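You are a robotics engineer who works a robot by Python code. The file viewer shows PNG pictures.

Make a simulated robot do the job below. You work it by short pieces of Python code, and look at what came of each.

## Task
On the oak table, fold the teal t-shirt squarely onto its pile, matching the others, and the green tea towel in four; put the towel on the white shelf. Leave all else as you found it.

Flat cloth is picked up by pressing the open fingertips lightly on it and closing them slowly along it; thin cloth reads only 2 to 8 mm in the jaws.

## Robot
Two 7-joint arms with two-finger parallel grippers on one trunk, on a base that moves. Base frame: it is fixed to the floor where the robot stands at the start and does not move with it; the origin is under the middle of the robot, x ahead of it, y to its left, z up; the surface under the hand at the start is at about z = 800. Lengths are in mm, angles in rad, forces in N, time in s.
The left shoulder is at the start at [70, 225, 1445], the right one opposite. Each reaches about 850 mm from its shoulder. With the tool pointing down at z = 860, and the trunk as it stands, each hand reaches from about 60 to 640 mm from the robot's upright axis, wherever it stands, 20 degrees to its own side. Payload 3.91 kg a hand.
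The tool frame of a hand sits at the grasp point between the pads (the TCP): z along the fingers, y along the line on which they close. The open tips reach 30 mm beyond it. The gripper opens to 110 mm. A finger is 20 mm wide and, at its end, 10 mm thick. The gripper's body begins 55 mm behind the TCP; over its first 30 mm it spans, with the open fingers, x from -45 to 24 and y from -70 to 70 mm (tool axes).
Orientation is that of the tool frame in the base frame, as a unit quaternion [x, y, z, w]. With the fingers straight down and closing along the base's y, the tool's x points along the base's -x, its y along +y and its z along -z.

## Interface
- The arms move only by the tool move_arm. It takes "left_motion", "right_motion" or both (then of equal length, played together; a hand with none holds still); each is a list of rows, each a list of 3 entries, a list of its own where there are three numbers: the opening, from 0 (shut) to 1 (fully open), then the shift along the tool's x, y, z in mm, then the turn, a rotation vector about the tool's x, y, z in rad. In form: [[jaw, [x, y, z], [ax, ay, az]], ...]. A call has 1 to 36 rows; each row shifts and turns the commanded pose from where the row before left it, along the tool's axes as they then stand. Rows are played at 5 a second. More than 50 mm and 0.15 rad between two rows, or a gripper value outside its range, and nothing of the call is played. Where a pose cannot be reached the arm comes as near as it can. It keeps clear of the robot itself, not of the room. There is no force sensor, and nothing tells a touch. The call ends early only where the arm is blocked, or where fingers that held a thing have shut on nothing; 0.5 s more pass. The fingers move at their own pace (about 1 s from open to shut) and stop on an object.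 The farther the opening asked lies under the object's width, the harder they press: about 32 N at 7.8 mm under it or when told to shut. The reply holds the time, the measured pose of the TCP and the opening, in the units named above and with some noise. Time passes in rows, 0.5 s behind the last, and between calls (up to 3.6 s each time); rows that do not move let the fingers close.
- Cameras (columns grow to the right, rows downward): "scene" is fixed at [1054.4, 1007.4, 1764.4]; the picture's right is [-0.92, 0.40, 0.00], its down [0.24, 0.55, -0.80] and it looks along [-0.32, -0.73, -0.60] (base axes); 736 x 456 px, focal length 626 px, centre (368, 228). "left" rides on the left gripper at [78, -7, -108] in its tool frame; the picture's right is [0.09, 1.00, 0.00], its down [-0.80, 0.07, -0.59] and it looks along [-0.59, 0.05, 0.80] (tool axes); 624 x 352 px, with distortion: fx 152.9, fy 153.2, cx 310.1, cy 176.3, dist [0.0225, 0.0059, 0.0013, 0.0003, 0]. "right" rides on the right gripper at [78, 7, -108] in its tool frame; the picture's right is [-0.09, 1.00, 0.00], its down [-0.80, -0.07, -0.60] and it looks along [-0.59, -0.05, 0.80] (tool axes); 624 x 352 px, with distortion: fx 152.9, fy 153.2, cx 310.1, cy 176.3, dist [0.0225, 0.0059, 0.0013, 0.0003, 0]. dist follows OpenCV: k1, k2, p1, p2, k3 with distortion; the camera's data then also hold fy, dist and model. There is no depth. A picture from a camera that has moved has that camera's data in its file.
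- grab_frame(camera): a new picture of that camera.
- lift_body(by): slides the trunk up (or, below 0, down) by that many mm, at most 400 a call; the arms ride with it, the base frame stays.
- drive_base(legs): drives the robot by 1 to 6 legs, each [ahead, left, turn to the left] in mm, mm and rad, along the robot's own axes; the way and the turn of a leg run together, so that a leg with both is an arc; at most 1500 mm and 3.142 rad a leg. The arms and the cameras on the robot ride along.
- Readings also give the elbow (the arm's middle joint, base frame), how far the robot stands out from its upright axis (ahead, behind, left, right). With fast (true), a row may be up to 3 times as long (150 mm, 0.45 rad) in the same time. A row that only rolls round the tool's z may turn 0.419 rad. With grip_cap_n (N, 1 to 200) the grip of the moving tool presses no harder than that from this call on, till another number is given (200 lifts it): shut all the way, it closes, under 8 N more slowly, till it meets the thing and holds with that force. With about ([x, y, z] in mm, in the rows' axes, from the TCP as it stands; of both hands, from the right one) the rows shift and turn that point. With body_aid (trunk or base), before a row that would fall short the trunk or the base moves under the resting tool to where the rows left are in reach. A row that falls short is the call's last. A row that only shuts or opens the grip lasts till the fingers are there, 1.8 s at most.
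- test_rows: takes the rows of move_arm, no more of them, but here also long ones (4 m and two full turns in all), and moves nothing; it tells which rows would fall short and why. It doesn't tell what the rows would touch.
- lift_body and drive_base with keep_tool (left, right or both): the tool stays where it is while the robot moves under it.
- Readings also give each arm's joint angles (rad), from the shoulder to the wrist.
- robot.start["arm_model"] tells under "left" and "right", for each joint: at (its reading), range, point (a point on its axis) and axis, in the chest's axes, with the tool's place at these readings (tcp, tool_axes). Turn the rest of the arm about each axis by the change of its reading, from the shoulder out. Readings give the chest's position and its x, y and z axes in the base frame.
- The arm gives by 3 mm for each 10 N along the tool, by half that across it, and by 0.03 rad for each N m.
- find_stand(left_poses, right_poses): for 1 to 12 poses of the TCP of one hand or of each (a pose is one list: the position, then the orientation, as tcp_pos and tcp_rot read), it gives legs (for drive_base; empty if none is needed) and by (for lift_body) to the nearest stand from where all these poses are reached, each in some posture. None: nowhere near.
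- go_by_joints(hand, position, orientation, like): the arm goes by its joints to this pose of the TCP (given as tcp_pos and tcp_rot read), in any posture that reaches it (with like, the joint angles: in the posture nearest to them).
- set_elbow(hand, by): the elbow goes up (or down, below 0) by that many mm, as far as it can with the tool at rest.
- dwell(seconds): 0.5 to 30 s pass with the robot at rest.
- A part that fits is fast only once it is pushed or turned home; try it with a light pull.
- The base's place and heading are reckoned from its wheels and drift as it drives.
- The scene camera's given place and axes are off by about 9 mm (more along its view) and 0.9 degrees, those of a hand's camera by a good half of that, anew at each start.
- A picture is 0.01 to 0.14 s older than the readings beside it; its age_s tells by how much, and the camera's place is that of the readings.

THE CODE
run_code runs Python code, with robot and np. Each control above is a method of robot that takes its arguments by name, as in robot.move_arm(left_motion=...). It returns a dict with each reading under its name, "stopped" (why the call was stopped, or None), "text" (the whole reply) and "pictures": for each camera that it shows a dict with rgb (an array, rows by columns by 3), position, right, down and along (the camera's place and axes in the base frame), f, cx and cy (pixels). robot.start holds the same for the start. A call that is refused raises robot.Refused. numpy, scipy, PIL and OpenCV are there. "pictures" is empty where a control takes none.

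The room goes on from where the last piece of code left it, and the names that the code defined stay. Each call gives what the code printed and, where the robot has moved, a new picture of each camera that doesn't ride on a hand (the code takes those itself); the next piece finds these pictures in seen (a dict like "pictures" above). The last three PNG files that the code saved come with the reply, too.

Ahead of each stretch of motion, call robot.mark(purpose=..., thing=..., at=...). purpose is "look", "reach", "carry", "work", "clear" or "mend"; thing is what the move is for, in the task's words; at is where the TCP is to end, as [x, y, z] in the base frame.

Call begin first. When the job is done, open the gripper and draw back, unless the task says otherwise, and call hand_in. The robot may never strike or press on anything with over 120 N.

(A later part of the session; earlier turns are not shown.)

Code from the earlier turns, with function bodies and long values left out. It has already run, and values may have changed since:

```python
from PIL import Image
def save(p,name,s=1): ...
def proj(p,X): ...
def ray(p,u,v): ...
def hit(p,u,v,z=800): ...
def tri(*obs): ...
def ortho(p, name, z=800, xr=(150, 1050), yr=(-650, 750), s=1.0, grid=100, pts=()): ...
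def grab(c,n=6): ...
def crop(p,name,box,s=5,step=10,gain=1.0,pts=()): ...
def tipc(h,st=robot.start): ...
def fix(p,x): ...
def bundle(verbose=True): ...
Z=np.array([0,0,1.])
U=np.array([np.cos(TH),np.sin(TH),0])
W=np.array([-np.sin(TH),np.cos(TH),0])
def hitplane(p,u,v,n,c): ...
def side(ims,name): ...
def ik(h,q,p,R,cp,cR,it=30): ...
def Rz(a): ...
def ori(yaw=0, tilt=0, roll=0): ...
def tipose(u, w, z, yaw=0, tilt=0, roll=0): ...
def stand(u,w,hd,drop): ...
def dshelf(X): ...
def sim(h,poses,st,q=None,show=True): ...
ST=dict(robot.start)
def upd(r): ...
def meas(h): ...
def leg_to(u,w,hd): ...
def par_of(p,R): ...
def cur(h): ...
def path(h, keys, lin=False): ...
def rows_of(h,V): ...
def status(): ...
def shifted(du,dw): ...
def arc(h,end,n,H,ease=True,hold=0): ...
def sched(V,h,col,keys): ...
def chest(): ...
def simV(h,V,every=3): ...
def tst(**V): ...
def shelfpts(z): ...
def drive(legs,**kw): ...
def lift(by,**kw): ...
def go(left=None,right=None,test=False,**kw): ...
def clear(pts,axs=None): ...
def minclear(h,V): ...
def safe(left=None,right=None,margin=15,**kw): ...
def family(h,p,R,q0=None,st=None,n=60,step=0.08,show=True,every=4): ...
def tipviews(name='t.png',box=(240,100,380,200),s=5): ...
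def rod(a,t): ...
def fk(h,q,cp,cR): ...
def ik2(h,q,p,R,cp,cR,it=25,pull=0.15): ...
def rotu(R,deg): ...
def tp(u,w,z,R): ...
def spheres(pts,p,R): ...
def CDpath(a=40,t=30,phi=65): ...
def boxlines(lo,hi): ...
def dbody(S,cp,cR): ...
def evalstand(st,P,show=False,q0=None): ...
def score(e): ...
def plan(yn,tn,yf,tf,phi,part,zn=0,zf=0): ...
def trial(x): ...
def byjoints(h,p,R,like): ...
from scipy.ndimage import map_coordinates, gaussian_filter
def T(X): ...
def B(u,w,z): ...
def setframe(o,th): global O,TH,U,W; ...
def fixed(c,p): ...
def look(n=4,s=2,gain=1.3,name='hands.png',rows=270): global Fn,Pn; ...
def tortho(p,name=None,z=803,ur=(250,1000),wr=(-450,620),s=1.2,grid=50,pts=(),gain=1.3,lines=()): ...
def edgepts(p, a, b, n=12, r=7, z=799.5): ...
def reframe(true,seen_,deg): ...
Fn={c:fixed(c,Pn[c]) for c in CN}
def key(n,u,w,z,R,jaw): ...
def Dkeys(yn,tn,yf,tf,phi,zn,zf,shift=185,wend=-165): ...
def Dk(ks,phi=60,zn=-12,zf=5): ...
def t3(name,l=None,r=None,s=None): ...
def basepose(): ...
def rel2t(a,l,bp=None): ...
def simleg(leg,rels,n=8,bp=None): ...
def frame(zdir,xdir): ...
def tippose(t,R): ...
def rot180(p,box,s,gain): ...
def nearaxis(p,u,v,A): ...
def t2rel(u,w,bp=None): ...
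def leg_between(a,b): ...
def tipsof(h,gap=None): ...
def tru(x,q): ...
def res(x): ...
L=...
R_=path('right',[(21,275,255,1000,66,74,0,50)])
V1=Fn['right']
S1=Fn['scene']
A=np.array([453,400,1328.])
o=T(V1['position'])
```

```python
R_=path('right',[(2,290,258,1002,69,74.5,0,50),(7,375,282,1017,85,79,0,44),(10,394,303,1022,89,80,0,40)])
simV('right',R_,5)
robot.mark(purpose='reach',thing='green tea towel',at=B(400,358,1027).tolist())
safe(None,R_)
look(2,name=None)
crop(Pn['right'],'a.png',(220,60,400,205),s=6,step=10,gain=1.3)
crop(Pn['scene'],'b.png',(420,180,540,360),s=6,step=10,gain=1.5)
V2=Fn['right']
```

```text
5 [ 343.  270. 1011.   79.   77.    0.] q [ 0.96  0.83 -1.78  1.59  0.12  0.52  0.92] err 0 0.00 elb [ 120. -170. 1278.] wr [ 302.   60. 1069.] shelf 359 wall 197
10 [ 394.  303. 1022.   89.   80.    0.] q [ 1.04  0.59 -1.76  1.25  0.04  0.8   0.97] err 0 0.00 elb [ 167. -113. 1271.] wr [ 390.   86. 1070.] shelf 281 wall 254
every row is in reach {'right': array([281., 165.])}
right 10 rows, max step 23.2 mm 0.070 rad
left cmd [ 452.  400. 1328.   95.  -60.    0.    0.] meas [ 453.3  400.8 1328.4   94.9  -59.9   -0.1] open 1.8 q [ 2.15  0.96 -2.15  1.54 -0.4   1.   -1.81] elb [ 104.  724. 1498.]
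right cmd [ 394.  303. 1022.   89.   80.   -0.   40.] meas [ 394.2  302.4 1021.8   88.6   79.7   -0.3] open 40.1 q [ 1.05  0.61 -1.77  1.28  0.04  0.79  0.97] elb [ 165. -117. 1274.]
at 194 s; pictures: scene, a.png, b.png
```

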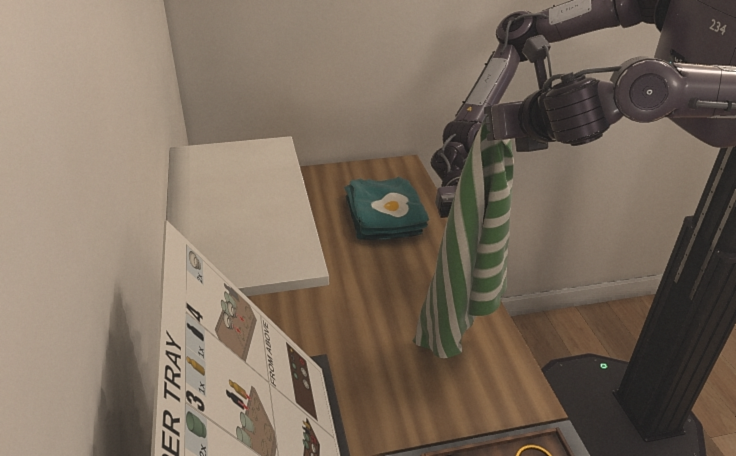

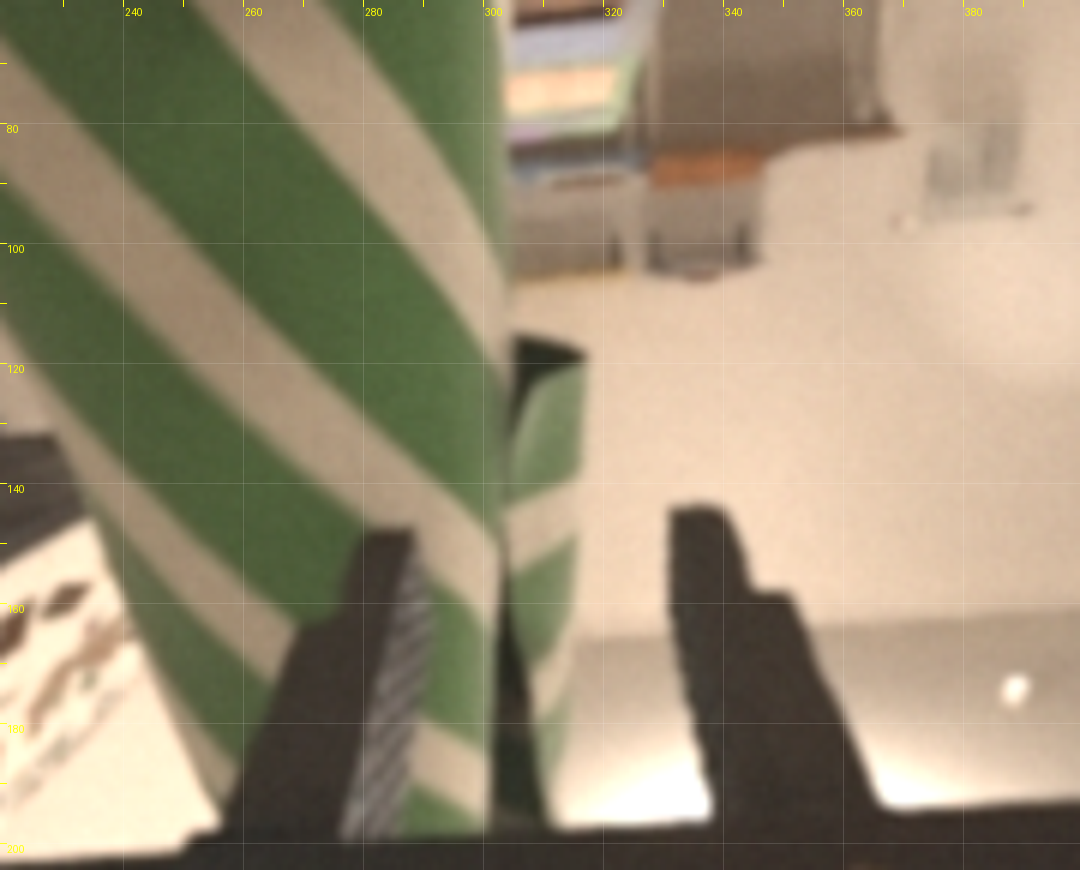

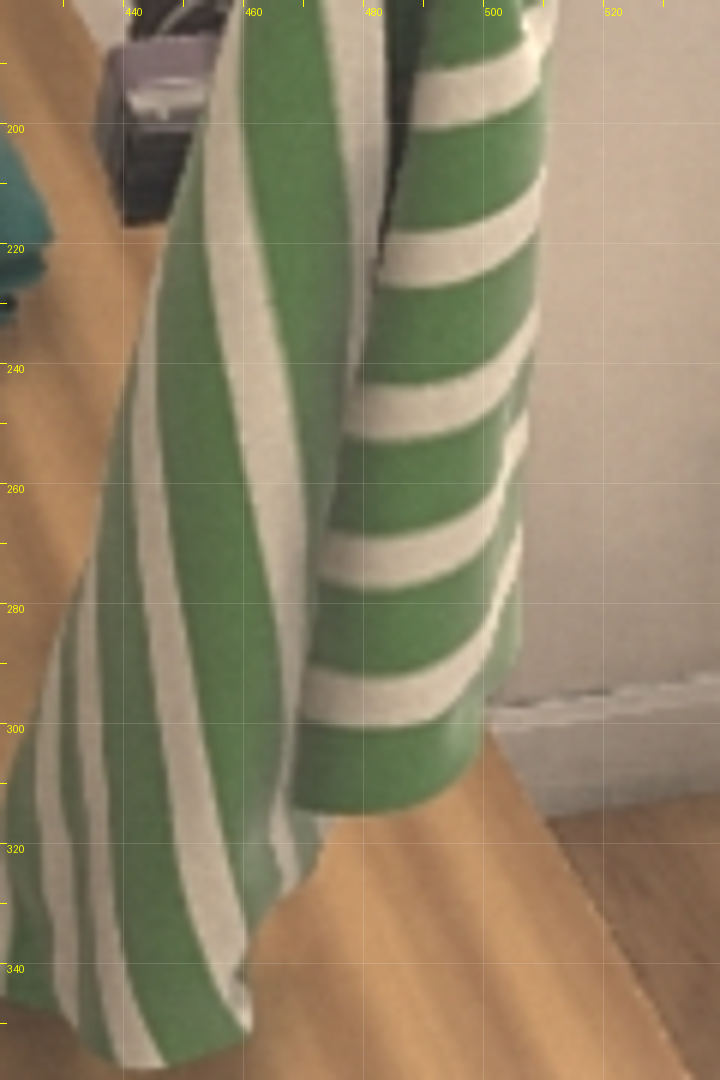

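```python
crop(V2,'a.png',(285,108,330,200),s=11,step=5,gain=1.6)
def epi(pa,q,pb,rng):
    o=pa['position']; d=ray(pa,*q); X=o+np.asarray(rng)[:,None]*d; return T(X),proj(pb,X)
def whiteness(p,uv):
    a=np.stack([map_coordinates(gaussian_filter(p['rgb'][...,c].astype(float),0.6),uv[:,::-1].T,order=1) for c in range(3)],1); return a[:,0]/a[:,1]
rng=np.arange(120,380,1.)
for q in [(302,148),(296,141.5),(288,134),(278,123),(262,107),(301,163),(294,157),(280,146),(265,132),(300,116),(290,104),(302,104),(294,89),(316,138.5),(310,142),(304,145),(304.5,155),(310,152)]:
    X,uv=epi(V2,q,V1,rng); wv=whiteness(V1,uv)>0.93; k=np.nonzero(np.diff(wv.astype(int)))[0]
    print(q,[('g>w' if wv[i+1] else 'w>g',X[i].round().astype(int).tolist(),uv[i].round().astype(int).tolist()) for i in k if 215<uv[i][0]<298])
for q in [(305,134),(304.5,137),(306,130)]:
    X,e=tri((V2,*q),(V1,277.5,141)); print(T(X).round(1),e)
```

```text
(302, 148) [('w>g', [401, 284, 1019], [247, 154]), ('g>w', [404, 310, 1026], [258, 155])]
(296, 141.5) [('w>g', [405, 285, 1013], [244, 150]), ('g>w', [408, 306, 1018], [253, 151]), ('w>g', [416, 358, 1030], [271, 151]), ('g>w', [417, 367, 1032], [273, 151])]
(288, 134) [('w>g', [412, 289, 1007], [242, 146]), ('g>w', [415, 302, 1009], [248, 146]), ('w>g', [424, 349, 1018], [263, 146]), ('g>w', [454, 509, 1047], [294, 146])]
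(278, 123) [('w>g', [420, 291, 997], [238, 140]), ('g>w', [421, 296, 998], [240, 140]), ('w>g', [432, 340, 1003], [255, 139]), ('g>w', [450, 413, 1011], [273, 138]), ('w>g', [469, 491, 1020], [285, 137])]
(262, 107) [('w>g', [446, 337, 984], [247, 129]), ('g>w', [465, 394, 985], [261, 128]), ('w>g', [495, 488, 987], [276, 126])]
(301, 163) [('w>g', [405, 300, 1039], [255, 164]), ('g>w', [408, 321, 1047], [263, 165]), ('w>g', [419, 410, 1082], [287, 168]), ('g>w', [423, 436, 1092], [292, 168])]
(294, 157) [('w>g', [412, 300, 1032], [251, 160]), ('g>w', [419, 341, 1046], [266, 161]), ('w>g', [435, 438, 1079], [288, 163]), ('g>w', [442, 479, 1093], [294, 164])]
(280, 146) [('w>g', [425, 304, 1021], [245, 152]), ('g>w', [433, 335, 1029], [256, 153])]
(265, 132) [('w>g', [439, 310, 1007], [240, 144]), ('g>w', [444, 325, 1009], [245, 144]), ('w>g', [465, 386, 1019], [261, 144])]
(300, 116) [('w>g', [402, 305, 994], [253, 136]), ('g>w', [406, 352, 998], [270, 135])]
(290, 104) [('w>g', [409, 303, 983], [247, 130]), ('g>w', [415, 341, 984], [261, 128]), ('w>g', [424, 398, 985], [276, 126]), ('g>w', [427, 415, 985], [280, 126])]
(302, 104) [('w>g', [398, 293, 984], [247, 130]), ('g>w', [401, 328, 985], [262, 129]), ('w>g', [405, 375, 985], [277, 127]), ('g>w', [406, 387, 986], [280, 127])]
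(294, 89) [('w>g', [403, 290, 973], [242, 123]), ('g>w', [406, 315, 971], [252, 121]), ('w>g', [411, 358, 969], [267, 119]), ('g>w', [416, 397, 966], [278, 117])]
(316, 138.5) [('w>g', [387, 269, 1008], [243, 149]), ('g>w', [388, 284, 1011], [252, 150]), ('w>g', [388, 321, 1020], [269, 150]), ('g>w', [388, 336, 1023], [274, 150]), ('w>g', [389, 372, 1031], [286, 150]), ('g>w', [389, 380, 1033], [288, 150])]
(310, 142) [('w>g', [393, 275, 1012], [244, 151]), ('g>w', [394, 293, 1016], [254, 151])]
(304, 145) [('w>g', [398, 281, 1015], [245, 153]), ('g>w', [400, 304, 1021], [256, 153])]
(304.5, 155) [('w>g', [399, 288, 1027], [250, 159]), ('g>w', [403, 322, 1038], [264, 160]), ('w>g', [411, 405, 1065], [288, 162]), ('g>w', [414, 436, 1076], [294, 162])]
(310, 152) [('w>g', [394, 282, 1022], [249, 157]), ('g>w', [395, 310, 1031], [262, 158]), ('w>g', [401, 402, 1060], [291, 160]), ('g>w', [402, 416, 1064], [294, 160])]
[ 403.1  366.8 1017. ] [array([-0.1, -4.3]), array([-0. ,  2.9])]
[ 403.8  366.7 1018.9] [array([ 0.1, -5.8]), array([-0.2,  3.9])]
[ 401.5  365.6 1014.2] [array([-0.1, -2.4]), array([0. , 1.6])]
at 194 s; pictures: a.png
```

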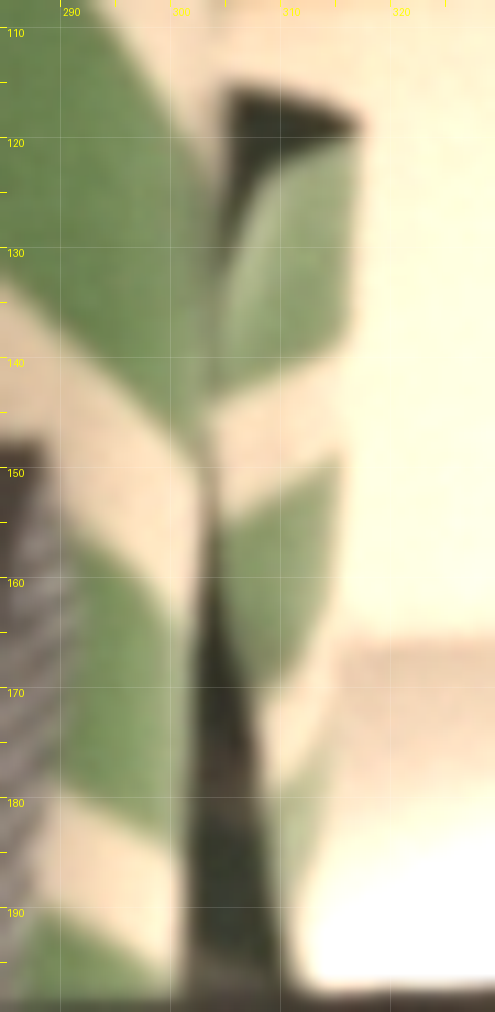

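```python
R_=path('right',[(5,392,325,1120,89,84,0,34)])
robot.mark(purpose='reach',thing='green tea towel',at=B(395,380,1125).tolist())
safe(None,R_)
look(3,name=None)
crop(Pn['right'],'a.png',(240,40,380,205),s=7,step=10,gain=1.4)
V3=Fn['right']
crop(Pn['scene'],'b.png',(440,100,540,320),s=5,step=10,gain=1.5)
```

```text
every row is in reach {'right': array([277., 230.])}
right 5 rows, max step 19.7 mm 0.014 rad
left cmd [ 452.  400. 1328.   95.  -60.    0.    0.] meas [ 453.1  400.8 1328.4   94.9  -59.9   -0.1] open 1.8 q [ 2.14  0.96 -2.15  1.54 -0.4   1.   -1.81] elb [ 105.  724. 1499.]
right cmd [ 392.  325. 1120.   89.   84.   -0.   34.] meas [ 391.8  325.1 1120.    90.    83.8    0.9] open 34.1 q [ 1.14  0.7  -1.7   1.5   0.01  0.7   1.07] elb [ 163. -138. 1304.]
at 195 s; pictures: scene, a.png, b.png
```

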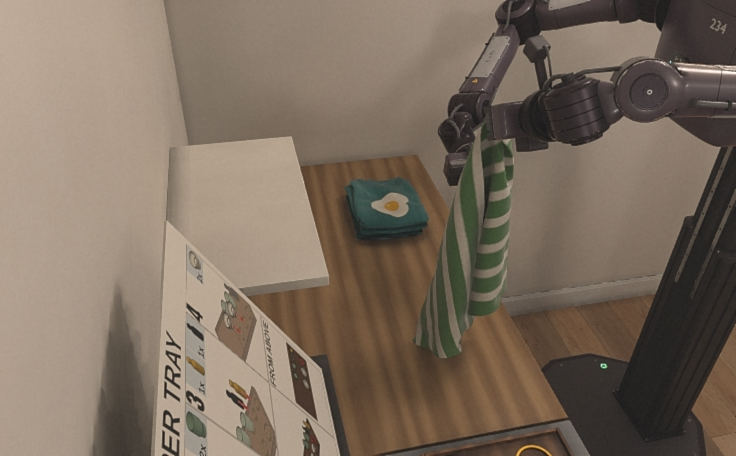

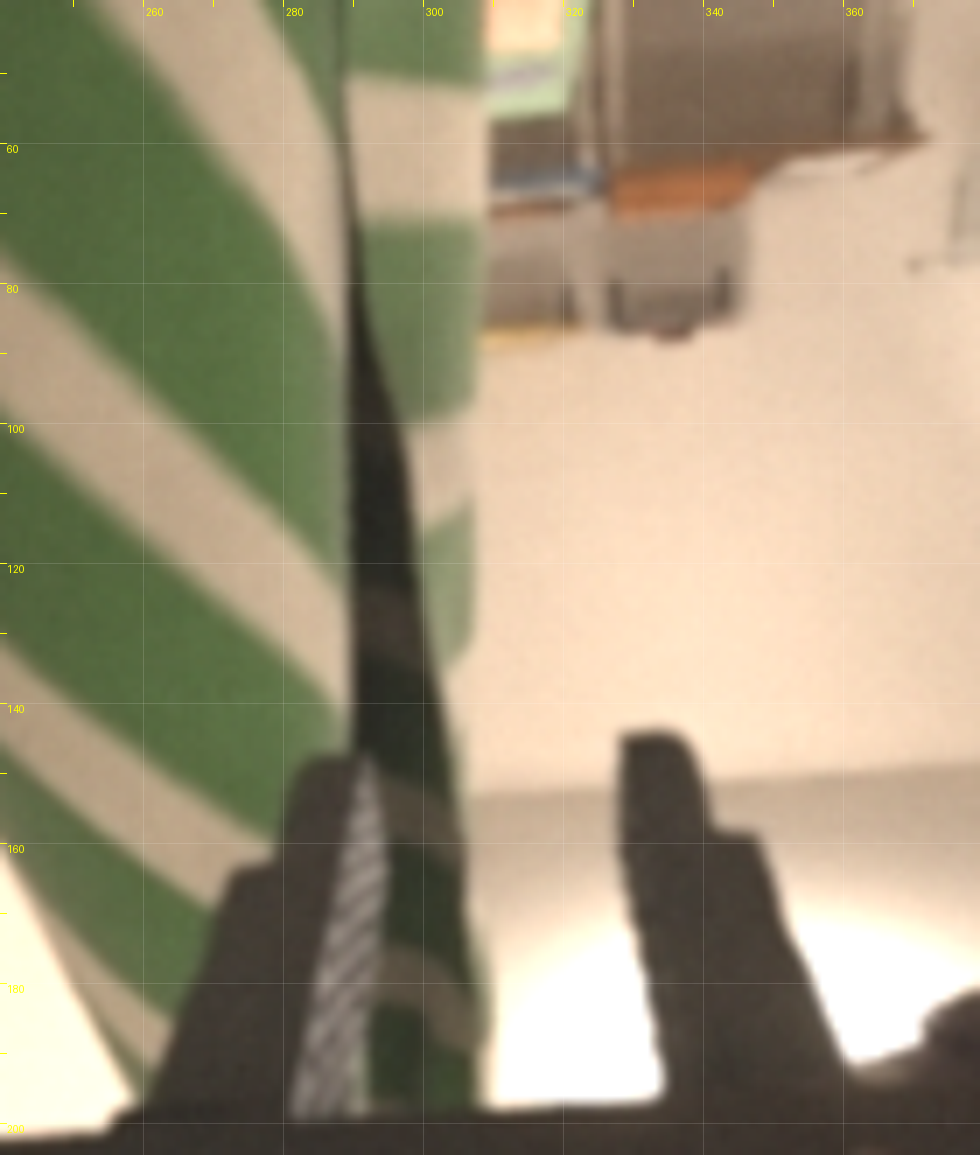

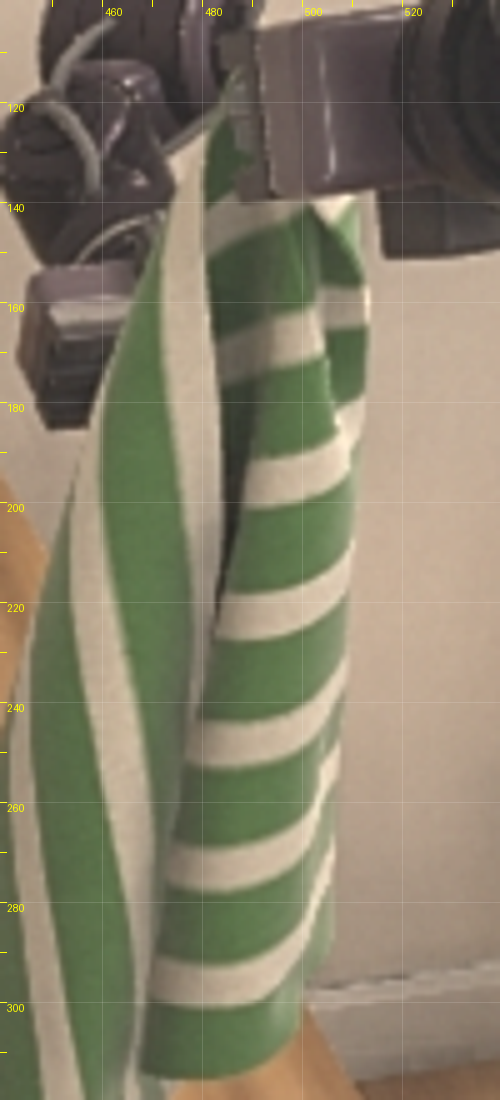

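```python
for a,b in [((303.5,145),(289,50)),((304.5,155),(290.5,71.5)),((307,171),(297,100.5)),((308.5,180),(299,116)),((311,197),(302.5,135)),((316,138.5),(308.5,52)),((316,149),(308.5,71.5)),((302,151),(288.5,62)),((302,165),(289,90)),((301,186),(289.5,125)),((301,197),(289,143))]:
    X,e=tri((V2,*a),(V3,*b)); print(a,b,T(X).round(1),[x.tolist() for x in e],proj(V1,X).round())
o=T(V3['position']); print(o)
for q in ((302.5,135),(304,146),(306,162),(307,175),(310,188),(290,135),(290,146)):
    d=T(V3['position']+ray(V3,*q))-o; print(q,[ (o+d*(w_-o[1])/d[1]).round().tolist() for w_ in (370,390,410)])
crop(V1,'a.png',(255,120,310,203),s=12,step=5,gain=1.6)
crop(V3,'b.png',(275,10,330,200),s=6,step=10,gain=2.2)
```

```text
(303.5, 145) (289, 50) [ 407.4  369.9 1038.7] [[0.1, -0.0], [-0.1, 0.0]] [278. 154.]
(304.5, 155) (290.5, 71.5) [ 408.3  373.8 1055.3] [[-0.3, 0.0], [0.4, -0.1]] [280. 161.]
(307, 171) (297, 100.5) [ 406.   375.6 1082.9] [[0.3, -0.1], [-0.5, 0.1]] [283. 173.]
(308.5, 180) (299, 116) [ 405.4  376.5 1099.9] [[0.1, -0.0], [-0.2, 0.0]] [285. 180.]
(311, 197) (302.5, 135) [ 401.4  350.4 1116.2] [[0.4, -0.1], [-0.5, 0.1]] [281. 192.]
(316, 138.5) (308.5, 52) [ 389.1  399.7 1037.4] [[0.0, -0.0], [-0.1, 0.0]] [293. 151.]
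(316, 149) (308.5, 71.5) [ 390.4  400.7 1055. ] [[-0.1, 0.0], [0.1, -0.0]] [294. 158.]
(302, 151) (288.5, 62) [ 409.9  370.7 1047.7] [[0.5, -0.1], [-0.7, 0.1]] [278. 158.]
(302, 165) (289, 90) [ 413.3  375.1 1071.8] [[0.1, -0.0], [-0.2, 0.0]] [280. 168.]
(301, 186) (289.5, 125) [ 418.5  374.  1109.1] [[0.3, -0.1], [-0.4, 0.1]] [280. 184.]
(301, 197) (289, 143) [ 421.9  375.2 1132.1] [[-0.2, 0.0], [0.3, -0.0]] [281. 192.]
[ 384.566  178.072 1069.303]
(302.5, 135) [[403.0, 370.0, 1121.0], [405.0, 390.0, 1127.0], [406.0, 410.0, 1132.0]]
(304, 146) [[402.0, 370.0, 1136.0], [404.0, 390.0, 1143.0], [406.0, 410.0, 1150.0]]
(306, 162) [[402.0, 370.0, 1159.0], [404.0, 390.0, 1168.0], [405.0, 410.0, 1178.0]]
(307, 175) [[402.0, 370.0, 1180.0], [404.0, 390.0, 1191.0], [406.0, 410.0, 1203.0]]
(310, 188) [[400.0, 370.0, 1203.0], [401.0, 390.0, 1217.0], [403.0, 410.0, 1231.0]]
(290, 135) [[418.0, 370.0, 1120.0], [422.0, 390.0, 1126.0], [425.0, 410.0, 1131.0]]
(290, 146) [[421.0, 370.0, 1135.0], [424.0, 390.0, 1141.0], [428.0, 410.0, 1148.0]]
at 195 s; pictures: a.png, b.png
```

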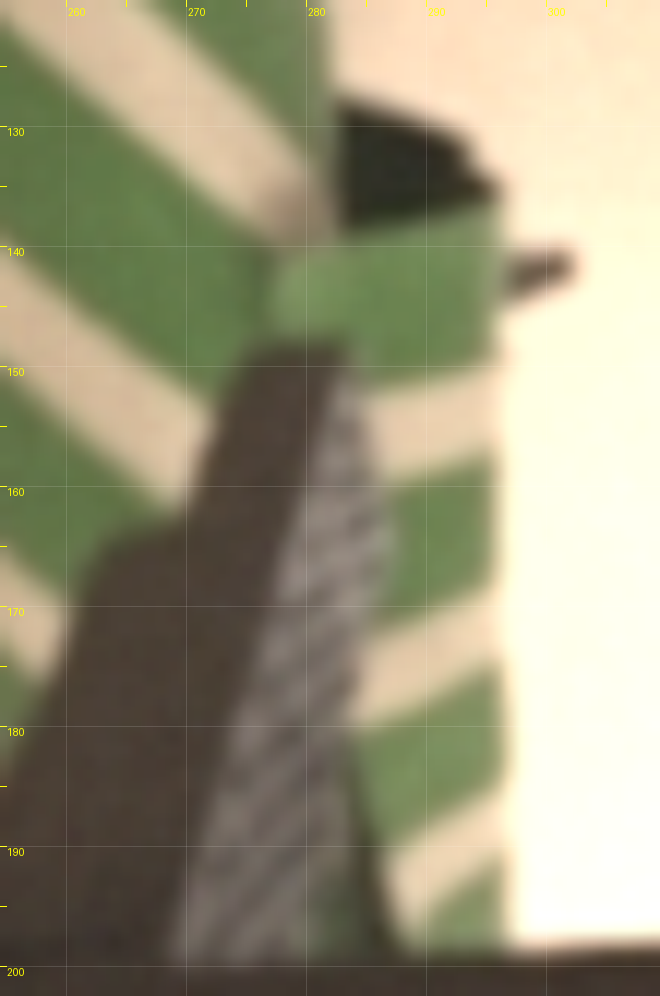

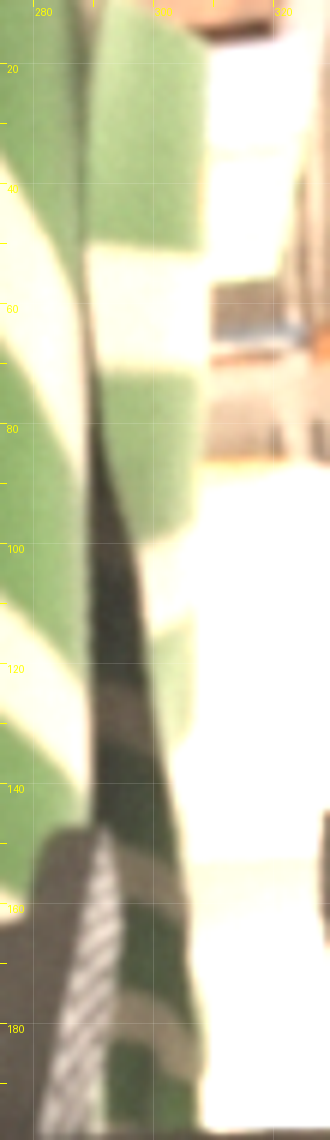

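```python
R_=path('right',[(2,396,352,1138,89,85,0,26),(6,396.5,405,1141,89,85,0,23)])
safe(None,R_)
look(2,name=None)
crop(Pn['right'],'a.png',(240,40,380,205),s=6,step=10,gain=1.6)
crop(Pn['scene'],'b.png',(440,100,540,320),s=5,step=10,gain=1.5)
```

```text
every row is in reach {'right': array([274., 237.])}
right 6 rows, max step 17.8 mm 0.012 rad
left cmd [ 452.  400. 1328.   95.  -60.    0.    0.] meas [ 453.2  400.8 1328.6   94.7  -59.9    0.2] open 1.8 q [ 2.15  0.96 -2.15  1.54 -0.4   1.   -1.81] elb [ 104.  724. 1499.]
right cmd [ 396.5  405.  1141.    89.    85.    -0.    23. ] meas [ 396.9  404.4 1141.2   87.3   84.7   -1.7] open 22.1 q [ 1.14  0.52 -1.64  1.45 -0.02  0.58  1.1 ] elb [ 188.  -92. 1292.]
at 197 s; pictures: scene, a.png, b.png
```

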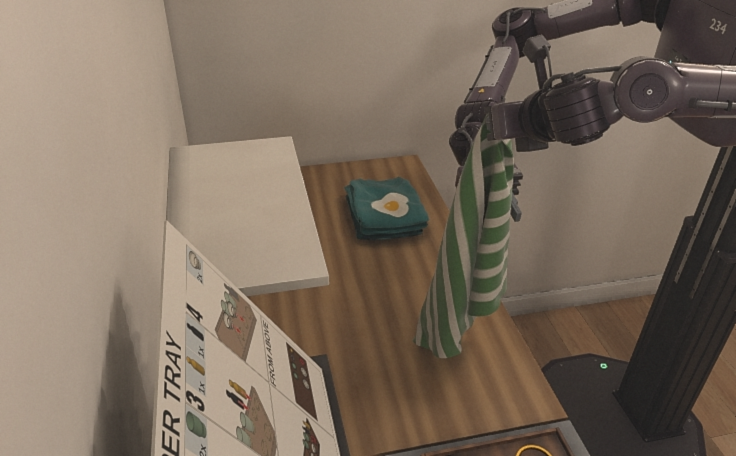

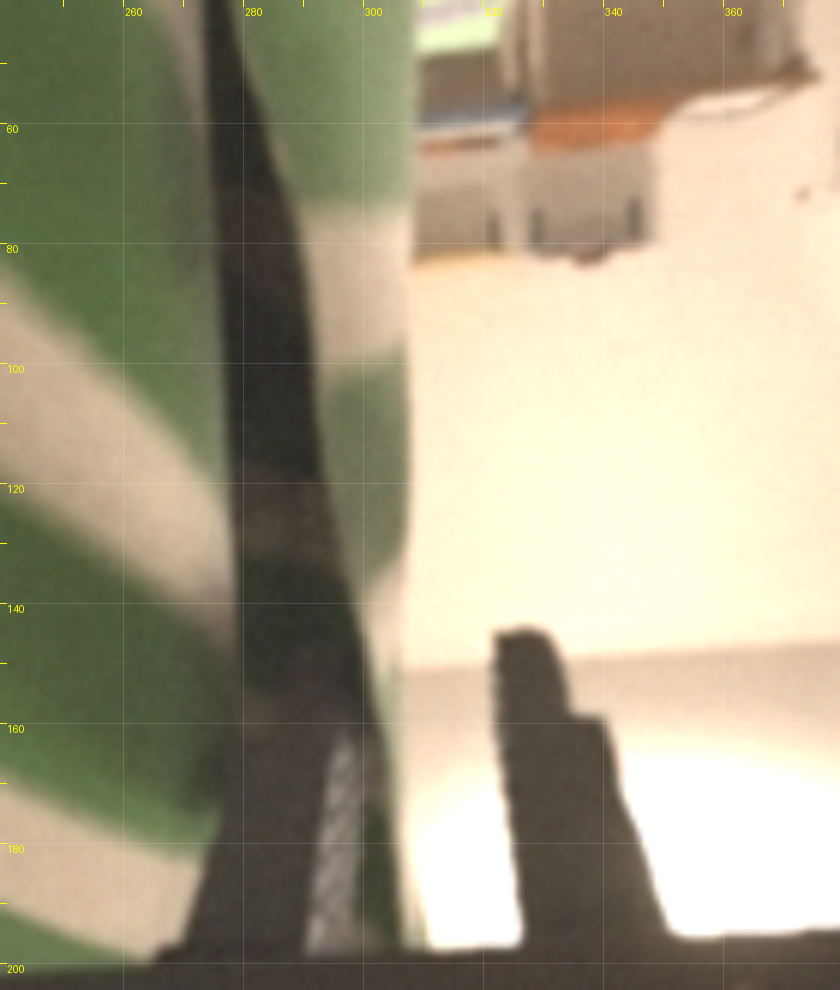

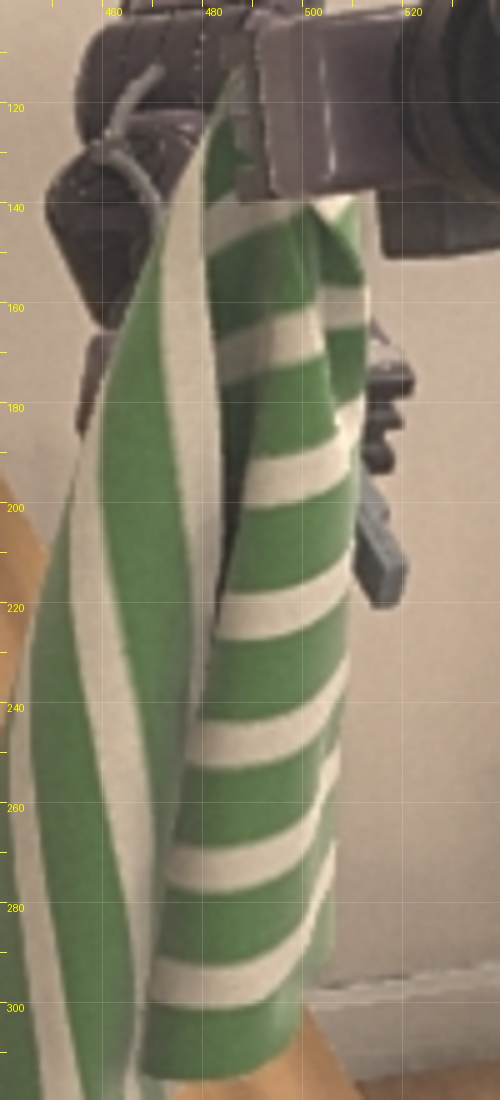

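```python
R_=path('right',[(2,398,404,1118,89,85,0,23),(6,400,399,1055,89,85,0,23),(9,399,395,1026,89,85,0,23)])
robot.mark(purpose='reach',thing='green tea towel',at=tipose(*R_[-1,:6])[0].tolist())
safe(None,R_)
look(2,name=None)
crop(Pn['right'],'a.png',(250,90,370,205),s=8,step=10,gain=1.6)
crop(Pn['scene'],'b.png',(440,200,540,340),s=7,step=10,gain=1.5)
```

```text
every row is in reach {'right': array([271., 281.])}
right 9 rows, max step 17.2 mm 0.000 rad
left cmd [ 452.  400. 1328.   95.  -60.    0.    0.] meas [ 453.3  401.2 1328.4   94.9  -59.9   -0.1] open 1.8 q [ 2.15  0.96 -2.15  1.54 -0.4   1.   -1.81] elb [ 104.  724. 1498.]
right cmd [ 399.  395. 1026.   89.   85.   -0.   23.] meas [ 399.2  394.9 1025.7   87.3   84.7   -1.7] open 22.1 q [ 0.98  0.37 -1.7   1.11  0.08  0.76  0.99] elb [ 179.  -51. 1243.]
at 200 s; pictures: scene, a.png, b.png
```

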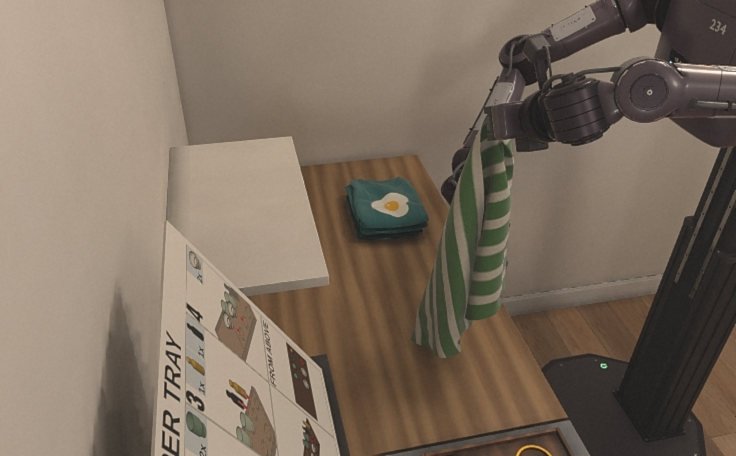

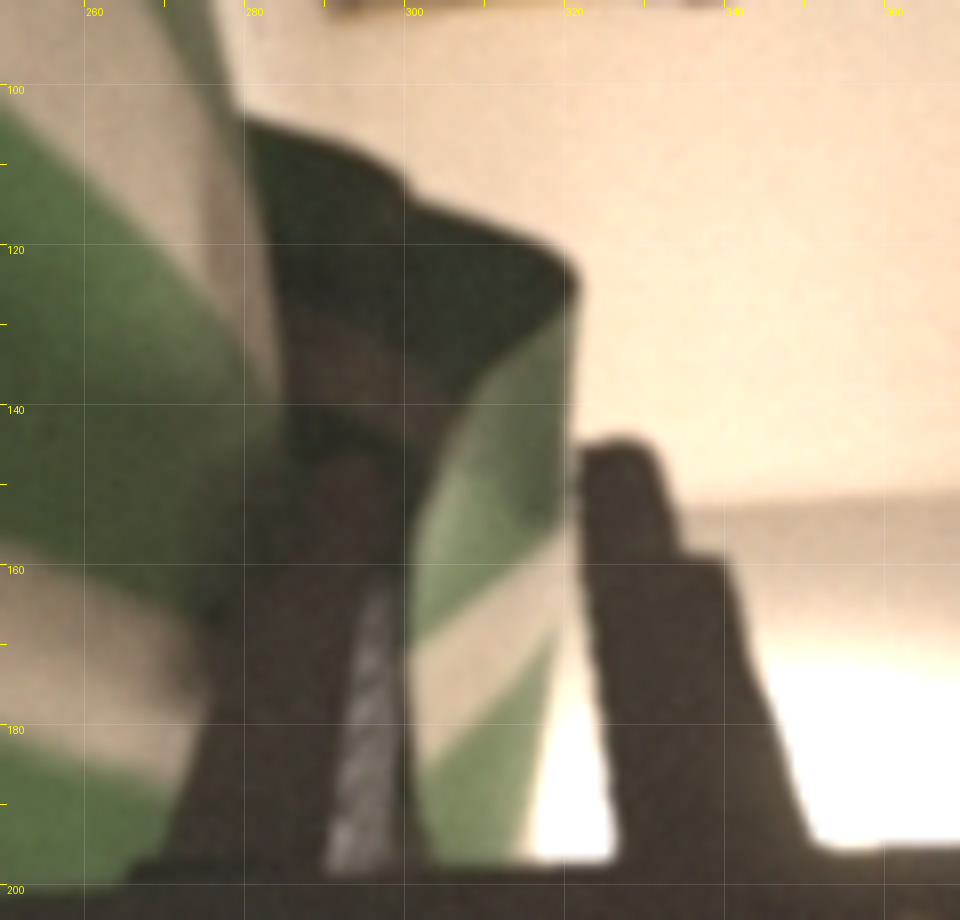

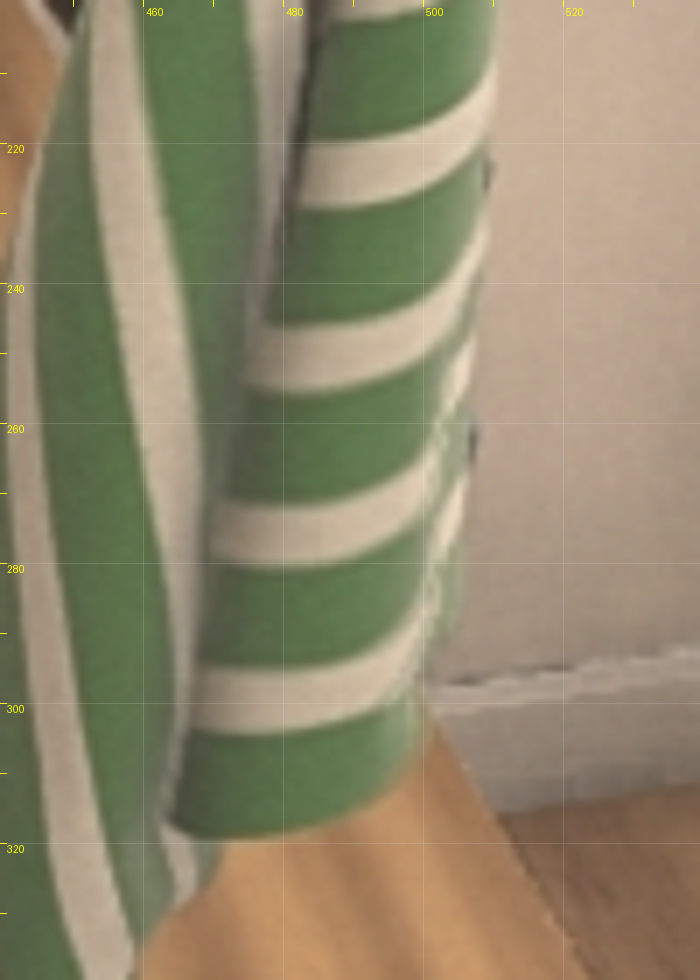

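```python
p=Fn['right']; P_,R__=meas('right')
for q,z in (((300.5,172),1037),((302,186),1054),((320,156),1036),((308.5,137),1010)):
    X=hit(p,*q,z); print(q,T(X).round(1),(R__.T@(X-P_)).round(1))
for zz in (0,10,20,30): print(zz,[proj(p,P_+R__@[x,y,zz]).round(0).tolist() for x,y in ((10,-11),(-10,-11),(10,0))])
```

```text
(300.5, 172) [ 407.4  362.2 1037. ] [ 1.6 -8.8 -2.5]
(302, 186) [ 408.2  365.7 1054. ] [-15.6  -9.5  -0.7]
(320, 156) [ 389.9  390.5 1036. ] [ 0.1  9.2 25.4]
(308.5, 137) [ 398.4  371.  1010. ] [27.7  0.3  8.5]
0 [[297.0, 162.0], [300.0, 181.0], [310.0, 161.0]]
10 [[298.0, 156.0], [300.0, 174.0], [310.0, 155.0]]
20 [[298.0, 151.0], [301.0, 169.0], [310.0, 150.0]]
30 [[299.0, 146.0], [301.0, 163.0], [310.0, 146.0]]
at 200 s; pictures: none, as the robot has not moved
```

```python
R_=path('right',[(3,399,389,1012,89,85,0,21),(7,400,389,1012,89,85,0,0),(8,400,389,1012,89,85,0,0)])
safe(None,R_)
look(2,name=None)
crop(Pn['right'],'a.png',(250,90,370,205),s=8,step=10,gain=1.6)
```

```text
every row is in reach {'right': array([280., 321.])}
right 8 rows, max step 7.2 mm 0.000 rad
left cmd [ 452.  400. 1328.   95.  -60.    0.    0.] meas [ 453.3  401.3 1328.4   94.8  -60.     0.1] open 1.8 q [ 2.15  0.96 -2.15  1.54 -0.4   1.   -1.81] elb [ 104.  724. 1498.]
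right cmd [ 400.  389. 1012.   89.   85.   -0.    0.] meas [ 400.3  389.2 1011.7   90.2   84.9    1.3] open 1.9 q [ 0.95  0.35 -1.7   1.05  0.09  0.8   0.97] elb [ 176.  -47. 1236.]
at 203 s; pictures: scene, a.png
```

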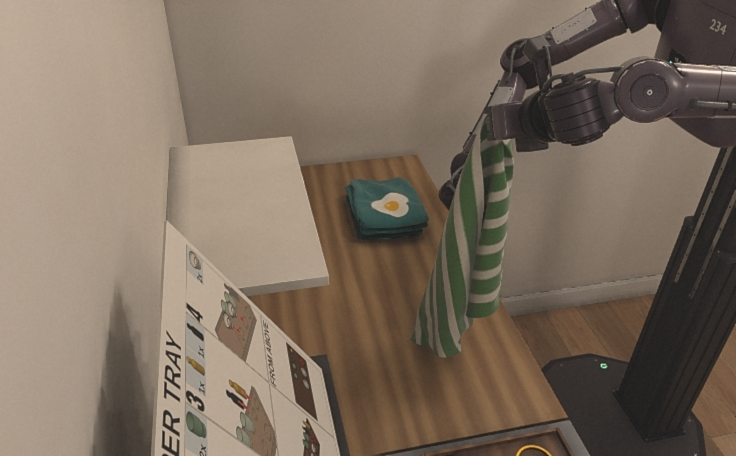

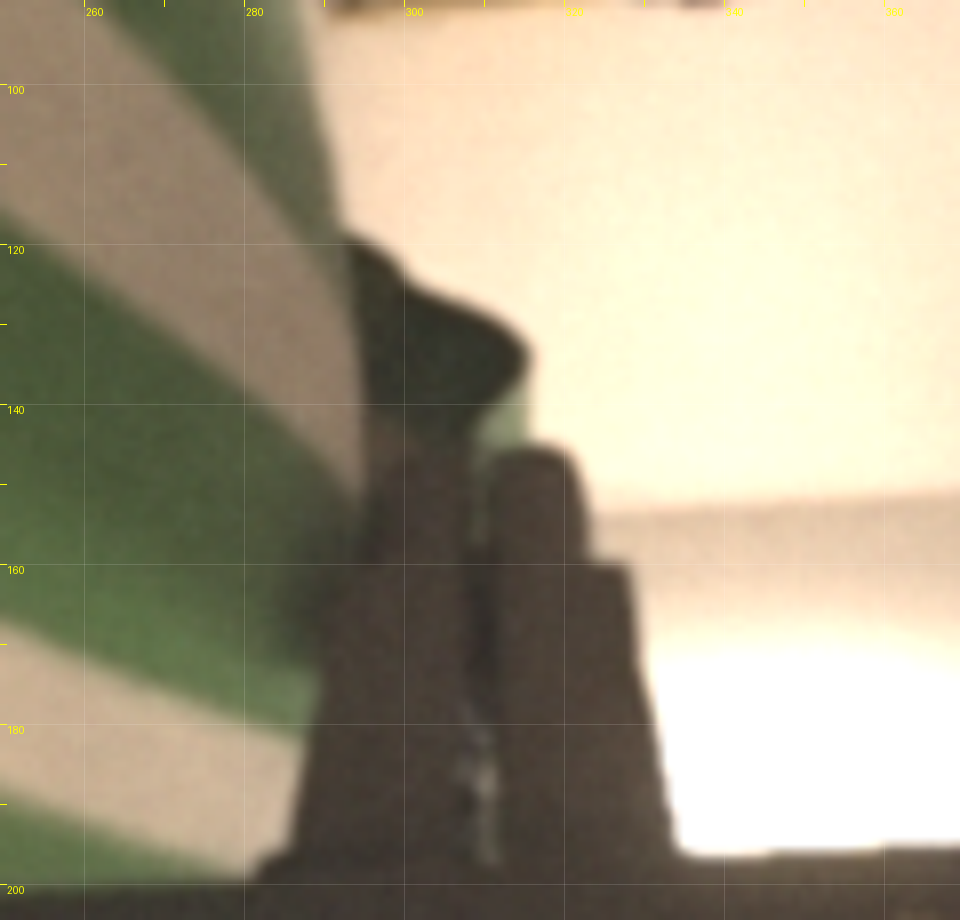

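```python
def TP(*a): return tipose(*a)
PL=[TP(452,400,1328,-265,-60,0),TP(540,440,1320,-265,-55,0),TP(598,470,1300,-265,-50,0),TP(598,300,1160,-265,-40,0),TP(598,130,1030,-265,-35,0),TP(598,300,930,-265,-30,0),TP(598,410,812,-265,-25,0)]
PR=[TP(400,389,1012,89,85,0),TP(310,400,1120,35,45,0),TP(281,470,1300,0,0,0),TP(281,300,1160,0,0,0),TP(281,130,1030,0,0,0),TP(281,300,930,0,0,-10),TP(281,400,815,0,0,-20)]
q0={h:ST[h+'_joint angles'] for h in ('left','right')}
print(basepose(),ST['chest position'])
for st in [(-124,266,0,40),(-100,400,-20,40),(-60,480,-30,60),(-124,350,0,40)]:
    print(st,evalstand(st,{'left':PL,'right':PR},st[1]==266,q0=q0))
print(ori(0,0,-20)[:,2]@np.stack([U,W,Z],1))
```

```text
(np.float64(-124.17580796854853), np.float64(265.6630790720729), np.float64(0.0024475910714356055)) [-67.3, 269.2, 1405.6]
left [ 450.  426. 1352.] [ 2.13  0.96 -2.13  1.53 -0.41  1.   -1.81] err 0 elb [ 110.  726. 1495.] j5 [ 372.  612. 1480.] [337. 857.] 181
left [ 538.  464. 1345.] [ 2.02  0.66 -2.21  1.   -0.4   1.25 -1.89] err 0 elb [ 174.  661. 1502.] j5 [ 456.  620. 1486.] [289. 857.] 151
left [ 596.  493. 1327.] [ 1.79  0.36 -2.32  0.36 -0.22  1.56 -1.8 ] err 0 elb [ 228.  582. 1455.] j5 [ 511.  621. 1463.] [258. 857.] 121
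left [ 596.  319. 1189.] [ 1.67  0.1  -2.28  0.49 -0.4   1.13 -1.86] err 0 elb [ 246.  504. 1422.] j5 [ 520.  441. 1372.] [139. 773.] 91
left [ 597.  147. 1060.] [ 1.31 -0.09 -2.45  0.26 -0.09  1.05 -1.44] err 128 elb [ 229.  452. 1310.] j5 [ 484.  398. 1194.] [119. 699.] 63
left [597. 315. 961.] [ 1.16 -0.09 -2.56  0.26  0.22  1.11 -1.39] err 137 elb [ 216.  451. 1278.] j5 [ 455.  392. 1134.] [155. 713.] 57
left [597. 423. 843.] [ 0.98 -0.05 -2.47  0.26 -0.07  1.19 -1.82] err 295 elb [ 181.  466. 1219.] j5 [ 382.  423. 1020.] [266. 728.] 47
right [ 399.  359. 1025.] [ 0.95  0.35 -1.7   1.04  0.09  0.81  0.98] err 0 elb [ 179.  -43. 1235.] j5 [ 350.  122. 1076.] [280. 324.] 104
right [ 293.  388. 1148.] [ 0.89  0.2  -1.18  1.96 -1.26 -1.15  2.08] err 0 elb [ 183.   -1. 1224.] j5 [ 218.  263. 1328.] [461. 366.] 82
right [ 281.  470. 1330.] [ 2.26 -0.09 -1.76  1.1  -1.45  0.77  2.99] err 151 elb [ 178.   87. 1591.] j5 [ 303.  340. 1636.] [470. 407.] 39
right [ 281.  300. 1190.] [ 1.84  0.14 -1.7   1.72 -1.45  0.25  2.99] err 30 elb [ 236.   17. 1480.] j5 [ 264.  300. 1453.] [418. 384.] 93
right [ 281.  130. 1060.] [ 1.62  0.66 -1.91  1.95 -1.27 -0.08  2.85] err 0 elb [ 195. -129. 1410.] j5 [ 287.  128. 1325.] [388. 238.] 155
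right [281. 295. 960.] [ 1.32  0.24 -1.89  1.56 -1.02 -0.19  2.84] err 0 elb [ 231.  -12. 1326.] j5 [ 295.  245. 1218.] [378. 355.] 104
right [281. 390. 843.] [ 1.01 -0.04 -1.92  1.02 -0.7  -0.13  2.57] err 0 elb [ 196.   70. 1241.] j5 [ 289.  294. 1090.] [379. 407.] 53
(-124, 266, 0, 40) (295, 0.01, 7, array([119., 238.]), 39)
(-100, 400, -20, 40) (113, 0.01, 115, array([ 75., 323.]), 35)
(-60, 480, -30, 60) (54, 0.01, 122, array([ 79., 368.]), 34)
(-124, 350, 0, 40) (266, 0.01, 48, array([125., 266.]), 39)
[ 0.     0.342 -0.94 ]
at 203 s; pictures: none, as the robot has not moved
```

```python
PL=[TP(598,450,1300,-250,-55,0),TP(598,300,1160,-250,-45,0),TP(598,130,1030,-250,-45,0),TP(598,300,930,-255,-35,0),TP(598,390,812,-260,-25,0)]
PR=[TP(281,450,1300,0,0,30),TP(281,300,1160,0,0,30),TP(281,130,1030,0,0,30),TP(281,300,930,0,0,30),TP(281,380,815,0,0,30)]
q1={'left':[2.0,1.0,-2.1,1.6,-0.7,0.3,-0.8],'right':[1.6,0.6,-1.7,1.9,-1.0,-0.2,1.8]}
out=[]
import itertools,time
t0=time.time()
for st in itertools.product((-40,20),(440,520,600),(-30,-42,-55),(40,110)):
    r=evalstand(st,{'left':PL,'right':PR},False,q0=q1); out.append((st,r))
for st,r in sorted(out,key=lambda x:(x[1][0]>2,-x[1][1]))[:16]: print(st,r)
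print(time.time()-t0)
```

```text
(-40, 440, -30, 40) (208, 0.01, 29, array([100., 453.]), 13)
(-40, 440, -30, 110) (182, 0.01, 59, array([100., 462.]), 13)
(-40, 440, -42, 40) (239, 0.01, -19, array([100., 427.]), 13)
(-40, 440, -42, 110) (213, 0.01, 27, array([100., 428.]), 13)
(-40, 440, -55, 40) (269, 0.01, -51, array([100., 402.]), 13)
(-40, 440, -55, 110) (281, 0.01, 11, array([100., 406.]), 13)
(-40, 520, -30, 40) (137, 0.01, 98, array([100., 489.]), 14)
(-40, 520, -30, 110) (140, 0.01, 118, array([100., 496.]), 34)
(-40, 520, -42, 40) (186, 0.01, 51, array([100., 495.]), 13)
(-40, 520, -42, 110) (176, 0.01, 77, array([100., 506.]), 13)
(-40, 520, -55, 40) (225, 0.01, -1, array([100., 483.]), 13)
(-40, 520, -55, 110) (214, 0.01, 36, array([100., 485.]), 13)
(-40, 600, -30, 40) (127, 0.01, 118, array([ 43., 531.]), 25)
(-40, 600, -30, 110) (72, 0.01, 135, array([ 77., 539.]), 48)
(-40, 600, -42, 40) (125, 0.01, 129, array([100., 545.]), 14)
(-40, 600, -42, 110) (122, 0.01, 134, array([100., 555.]), 16)
0.7806487083435059
at 203 s; pictures: none, as the robot has not moved
```

```python
PL=[TP(598,420,1300,-240,-55,0),TP(598,280,1160,-240,-45,0),TP(598,110,1030,-240,-45,0),TP(598,270,930,-250,-35,0),TP(598,360,812,-255,-25,0)]
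PR=[TP(281,420,1300,0,0,-25),TP(281,280,1160,0,0,-10),TP(281,110,1030,0,0,10),TP(281,270,930,0,0,10),TP(281,350,815,0,0,10)]
out=[]
for st in itertools.product((-40,20),(400,460,520,580,640),(-20,-30,-42,-55),(40,110)):
    r=evalstand(st,{'left':PL,'right':PR},False,q0=q1); out.append((st,r))
out.sort(key=lambda x:(max(x[1][0],2),-x[1][1]))
for st,r in out[:16]: print(st,r)
evalstand(out[0][0],{'left':PL,'right':PR},True,q0=q1)
```

```text
(20, 640, -42, 110) (1, 0.11, 155, array([109., 506.]), 85)
(20, 580, -42, 40) (0, 0.09, 155, array([108., 460.]), 61)
(20, 640, -42, 40) (0, 0.08, 155, array([108., 506.]), 75)
(-40, 520, -30, 110) (0, 0.07, 154, array([109., 410.]), 68)
(20, 580, -42, 110) (1, 0.07, 155, array([104., 470.]), 72)
(-40, 520, -30, 40) (1, 0.06, 150, array([109., 402.]), 54)
(-40, 640, -42, 110) (1, 0.06, 142, array([109., 506.]), 72)
(20, 520, -30, 110) (1, 0.06, 155, array([109., 385.]), 62)
(20, 520, -30, 40) (0, 0.05, 155, array([109., 378.]), 62)
(20, 520, -42, 40) (1, 0.05, 155, array([105., 410.]), 39)
(20, 640, -55, 40) (1, 0.05, 155, array([104., 506.]), 44)
(20, 640, -55, 110) (1, 0.05, 155, array([100., 506.]), 61)
(-40, 580, -42, 40) (1, 0.04, 155, array([109., 489.]), 39)
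(-40, 580, -42, 110) (1, 0.04, 155, array([109., 499.]), 58)
(20, 580, -30, 110) (1, 0.04, 155, array([109., 436.]), 71)
(20, 460, -42, 40) (1, 0.03, 99, array([105., 369.]), 17)
left [ 586.  441. 1325.] [ 2.44  1.22 -2.02  2.1  -0.94 -0.09 -0.97] err 0 elb [ 469.  909. 1420.] j5 [ 483.  630. 1481.] [264. 904.] 205
left [ 587.  298. 1188.] [ 2.07  0.66 -2.11  1.71 -0.71 -0.17 -0.84] err 0 elb [ 501.  738. 1445.] j5 [ 505.  460. 1381.] [170. 748.] 150
left [ 587.  128. 1058.] [ 1.62  0.04 -2.11  0.83 -0.53 -0.07 -0.92] err 0 elb [ 443.  556. 1339.] j5 [ 498.  291. 1248.] [127. 578.] 85
left [592. 286. 960.] [ 1.63  0.46 -2.25  1.32 -0.39 -0.06 -1.11] err 1 elb [ 507.  662. 1339.] j5 [ 544.  429. 1179.] [109. 726.] 133
left [595. 372. 843.] [ 1.43  0.49 -2.32  1.19 -0.34  0.04 -1.29] err 0 elb [ 506.  676. 1284.] j5 [ 563.  480. 1083.] [109. 794.] 135
right [ 281.  407. 1327.] [ 2.22  0.48 -1.56  1.82 -1.35  0.97  2.41] err 0 elb [   3.  189. 1501.] j5 [ 235.  346. 1555.] [477. 556.] 122
right [ 281.  275. 1190.] [ 2.19  0.55 -1.98  1.84 -1.26  0.64  2.13] err 0 elb [  -9.  174. 1484.] j5 [ 257.  269. 1443.] [418. 541.] 133
right [ 281.  115. 1060.] [ 2.01  0.5  -2.29  1.61 -1.12  0.2   1.88] err 0 elb [  19.  161. 1439.] j5 [ 276.  175. 1317.] [388. 506.] 134
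right [281. 275. 960.] [ 1.77  0.28 -2.21  1.8  -1.08 -0.06  2.31] err 0 elb [  91.  182. 1382.] j5 [ 284.  318. 1221.] [386. 549.] 112
right [281. 355. 845.] [ 1.44  0.06 -2.23  1.58 -1.03 -0.26  2.38] err 0 elb [ 140.  226. 1283.] j5 [ 295.  387. 1105.] [372. 593.] 86
at 203 s; pictures: none, as the robot has not moved
```

```python
goal=(15,585,-42); lg=leg_to(*goal)
rels=[t2rel(452,400),t2rel(400,389),t2rel(*T(ST['left_elbow'])[:2]),t2rel(*T(ST['right_elbow'])[:2])]
simleg(lg,rels,n=5)
look(2,name=None)
side([tortho(Fn[c],None,z=0,ur=(-400,700),wr=(100,1200),s=0.5,grid=100,gain=1.3) for c in ('right',)]+[tortho(V1,None,z=0,ur=(-400,700),wr=(100,1200),s=0.5,grid=100,gain=1.3)],'a.png')
Image.fromarray(np.clip(V1['rgb']*1.2,0,255).astype(np.uint8)).rotate(180).resize((1248,704)).save('b.png')
```

```text
-124 266 0 [array([452., 400.]), array([400., 389.]), array([104., 724.]), array([176., -47.])]
-116 336 -8 [array([474., 385.]), array([421., 382.]), array([177., 757.]), array([135., -16.])]
-97 405 -17 [array([493., 367.]), array([440., 372.]), array([254., 778.]), array([100.,  19.])]
-69 470 -25 [array([510., 347.]), array([458., 359.]), array([333., 788.]), array([70., 60.])]
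-31 531 -34 [array([523., 324.]), array([474., 343.]), array([413., 786.]), array([ 46., 105.])]
15 585 -42 [array([533., 299.]), array([487., 326.]), array([491., 773.]), array([ 29., 152.])]
code57:25: RuntimeWarning: overflow encountered in cast
  uv=proj(p,X).astype(np.float32)
at 203 s; pictures: a.png, b.png
```

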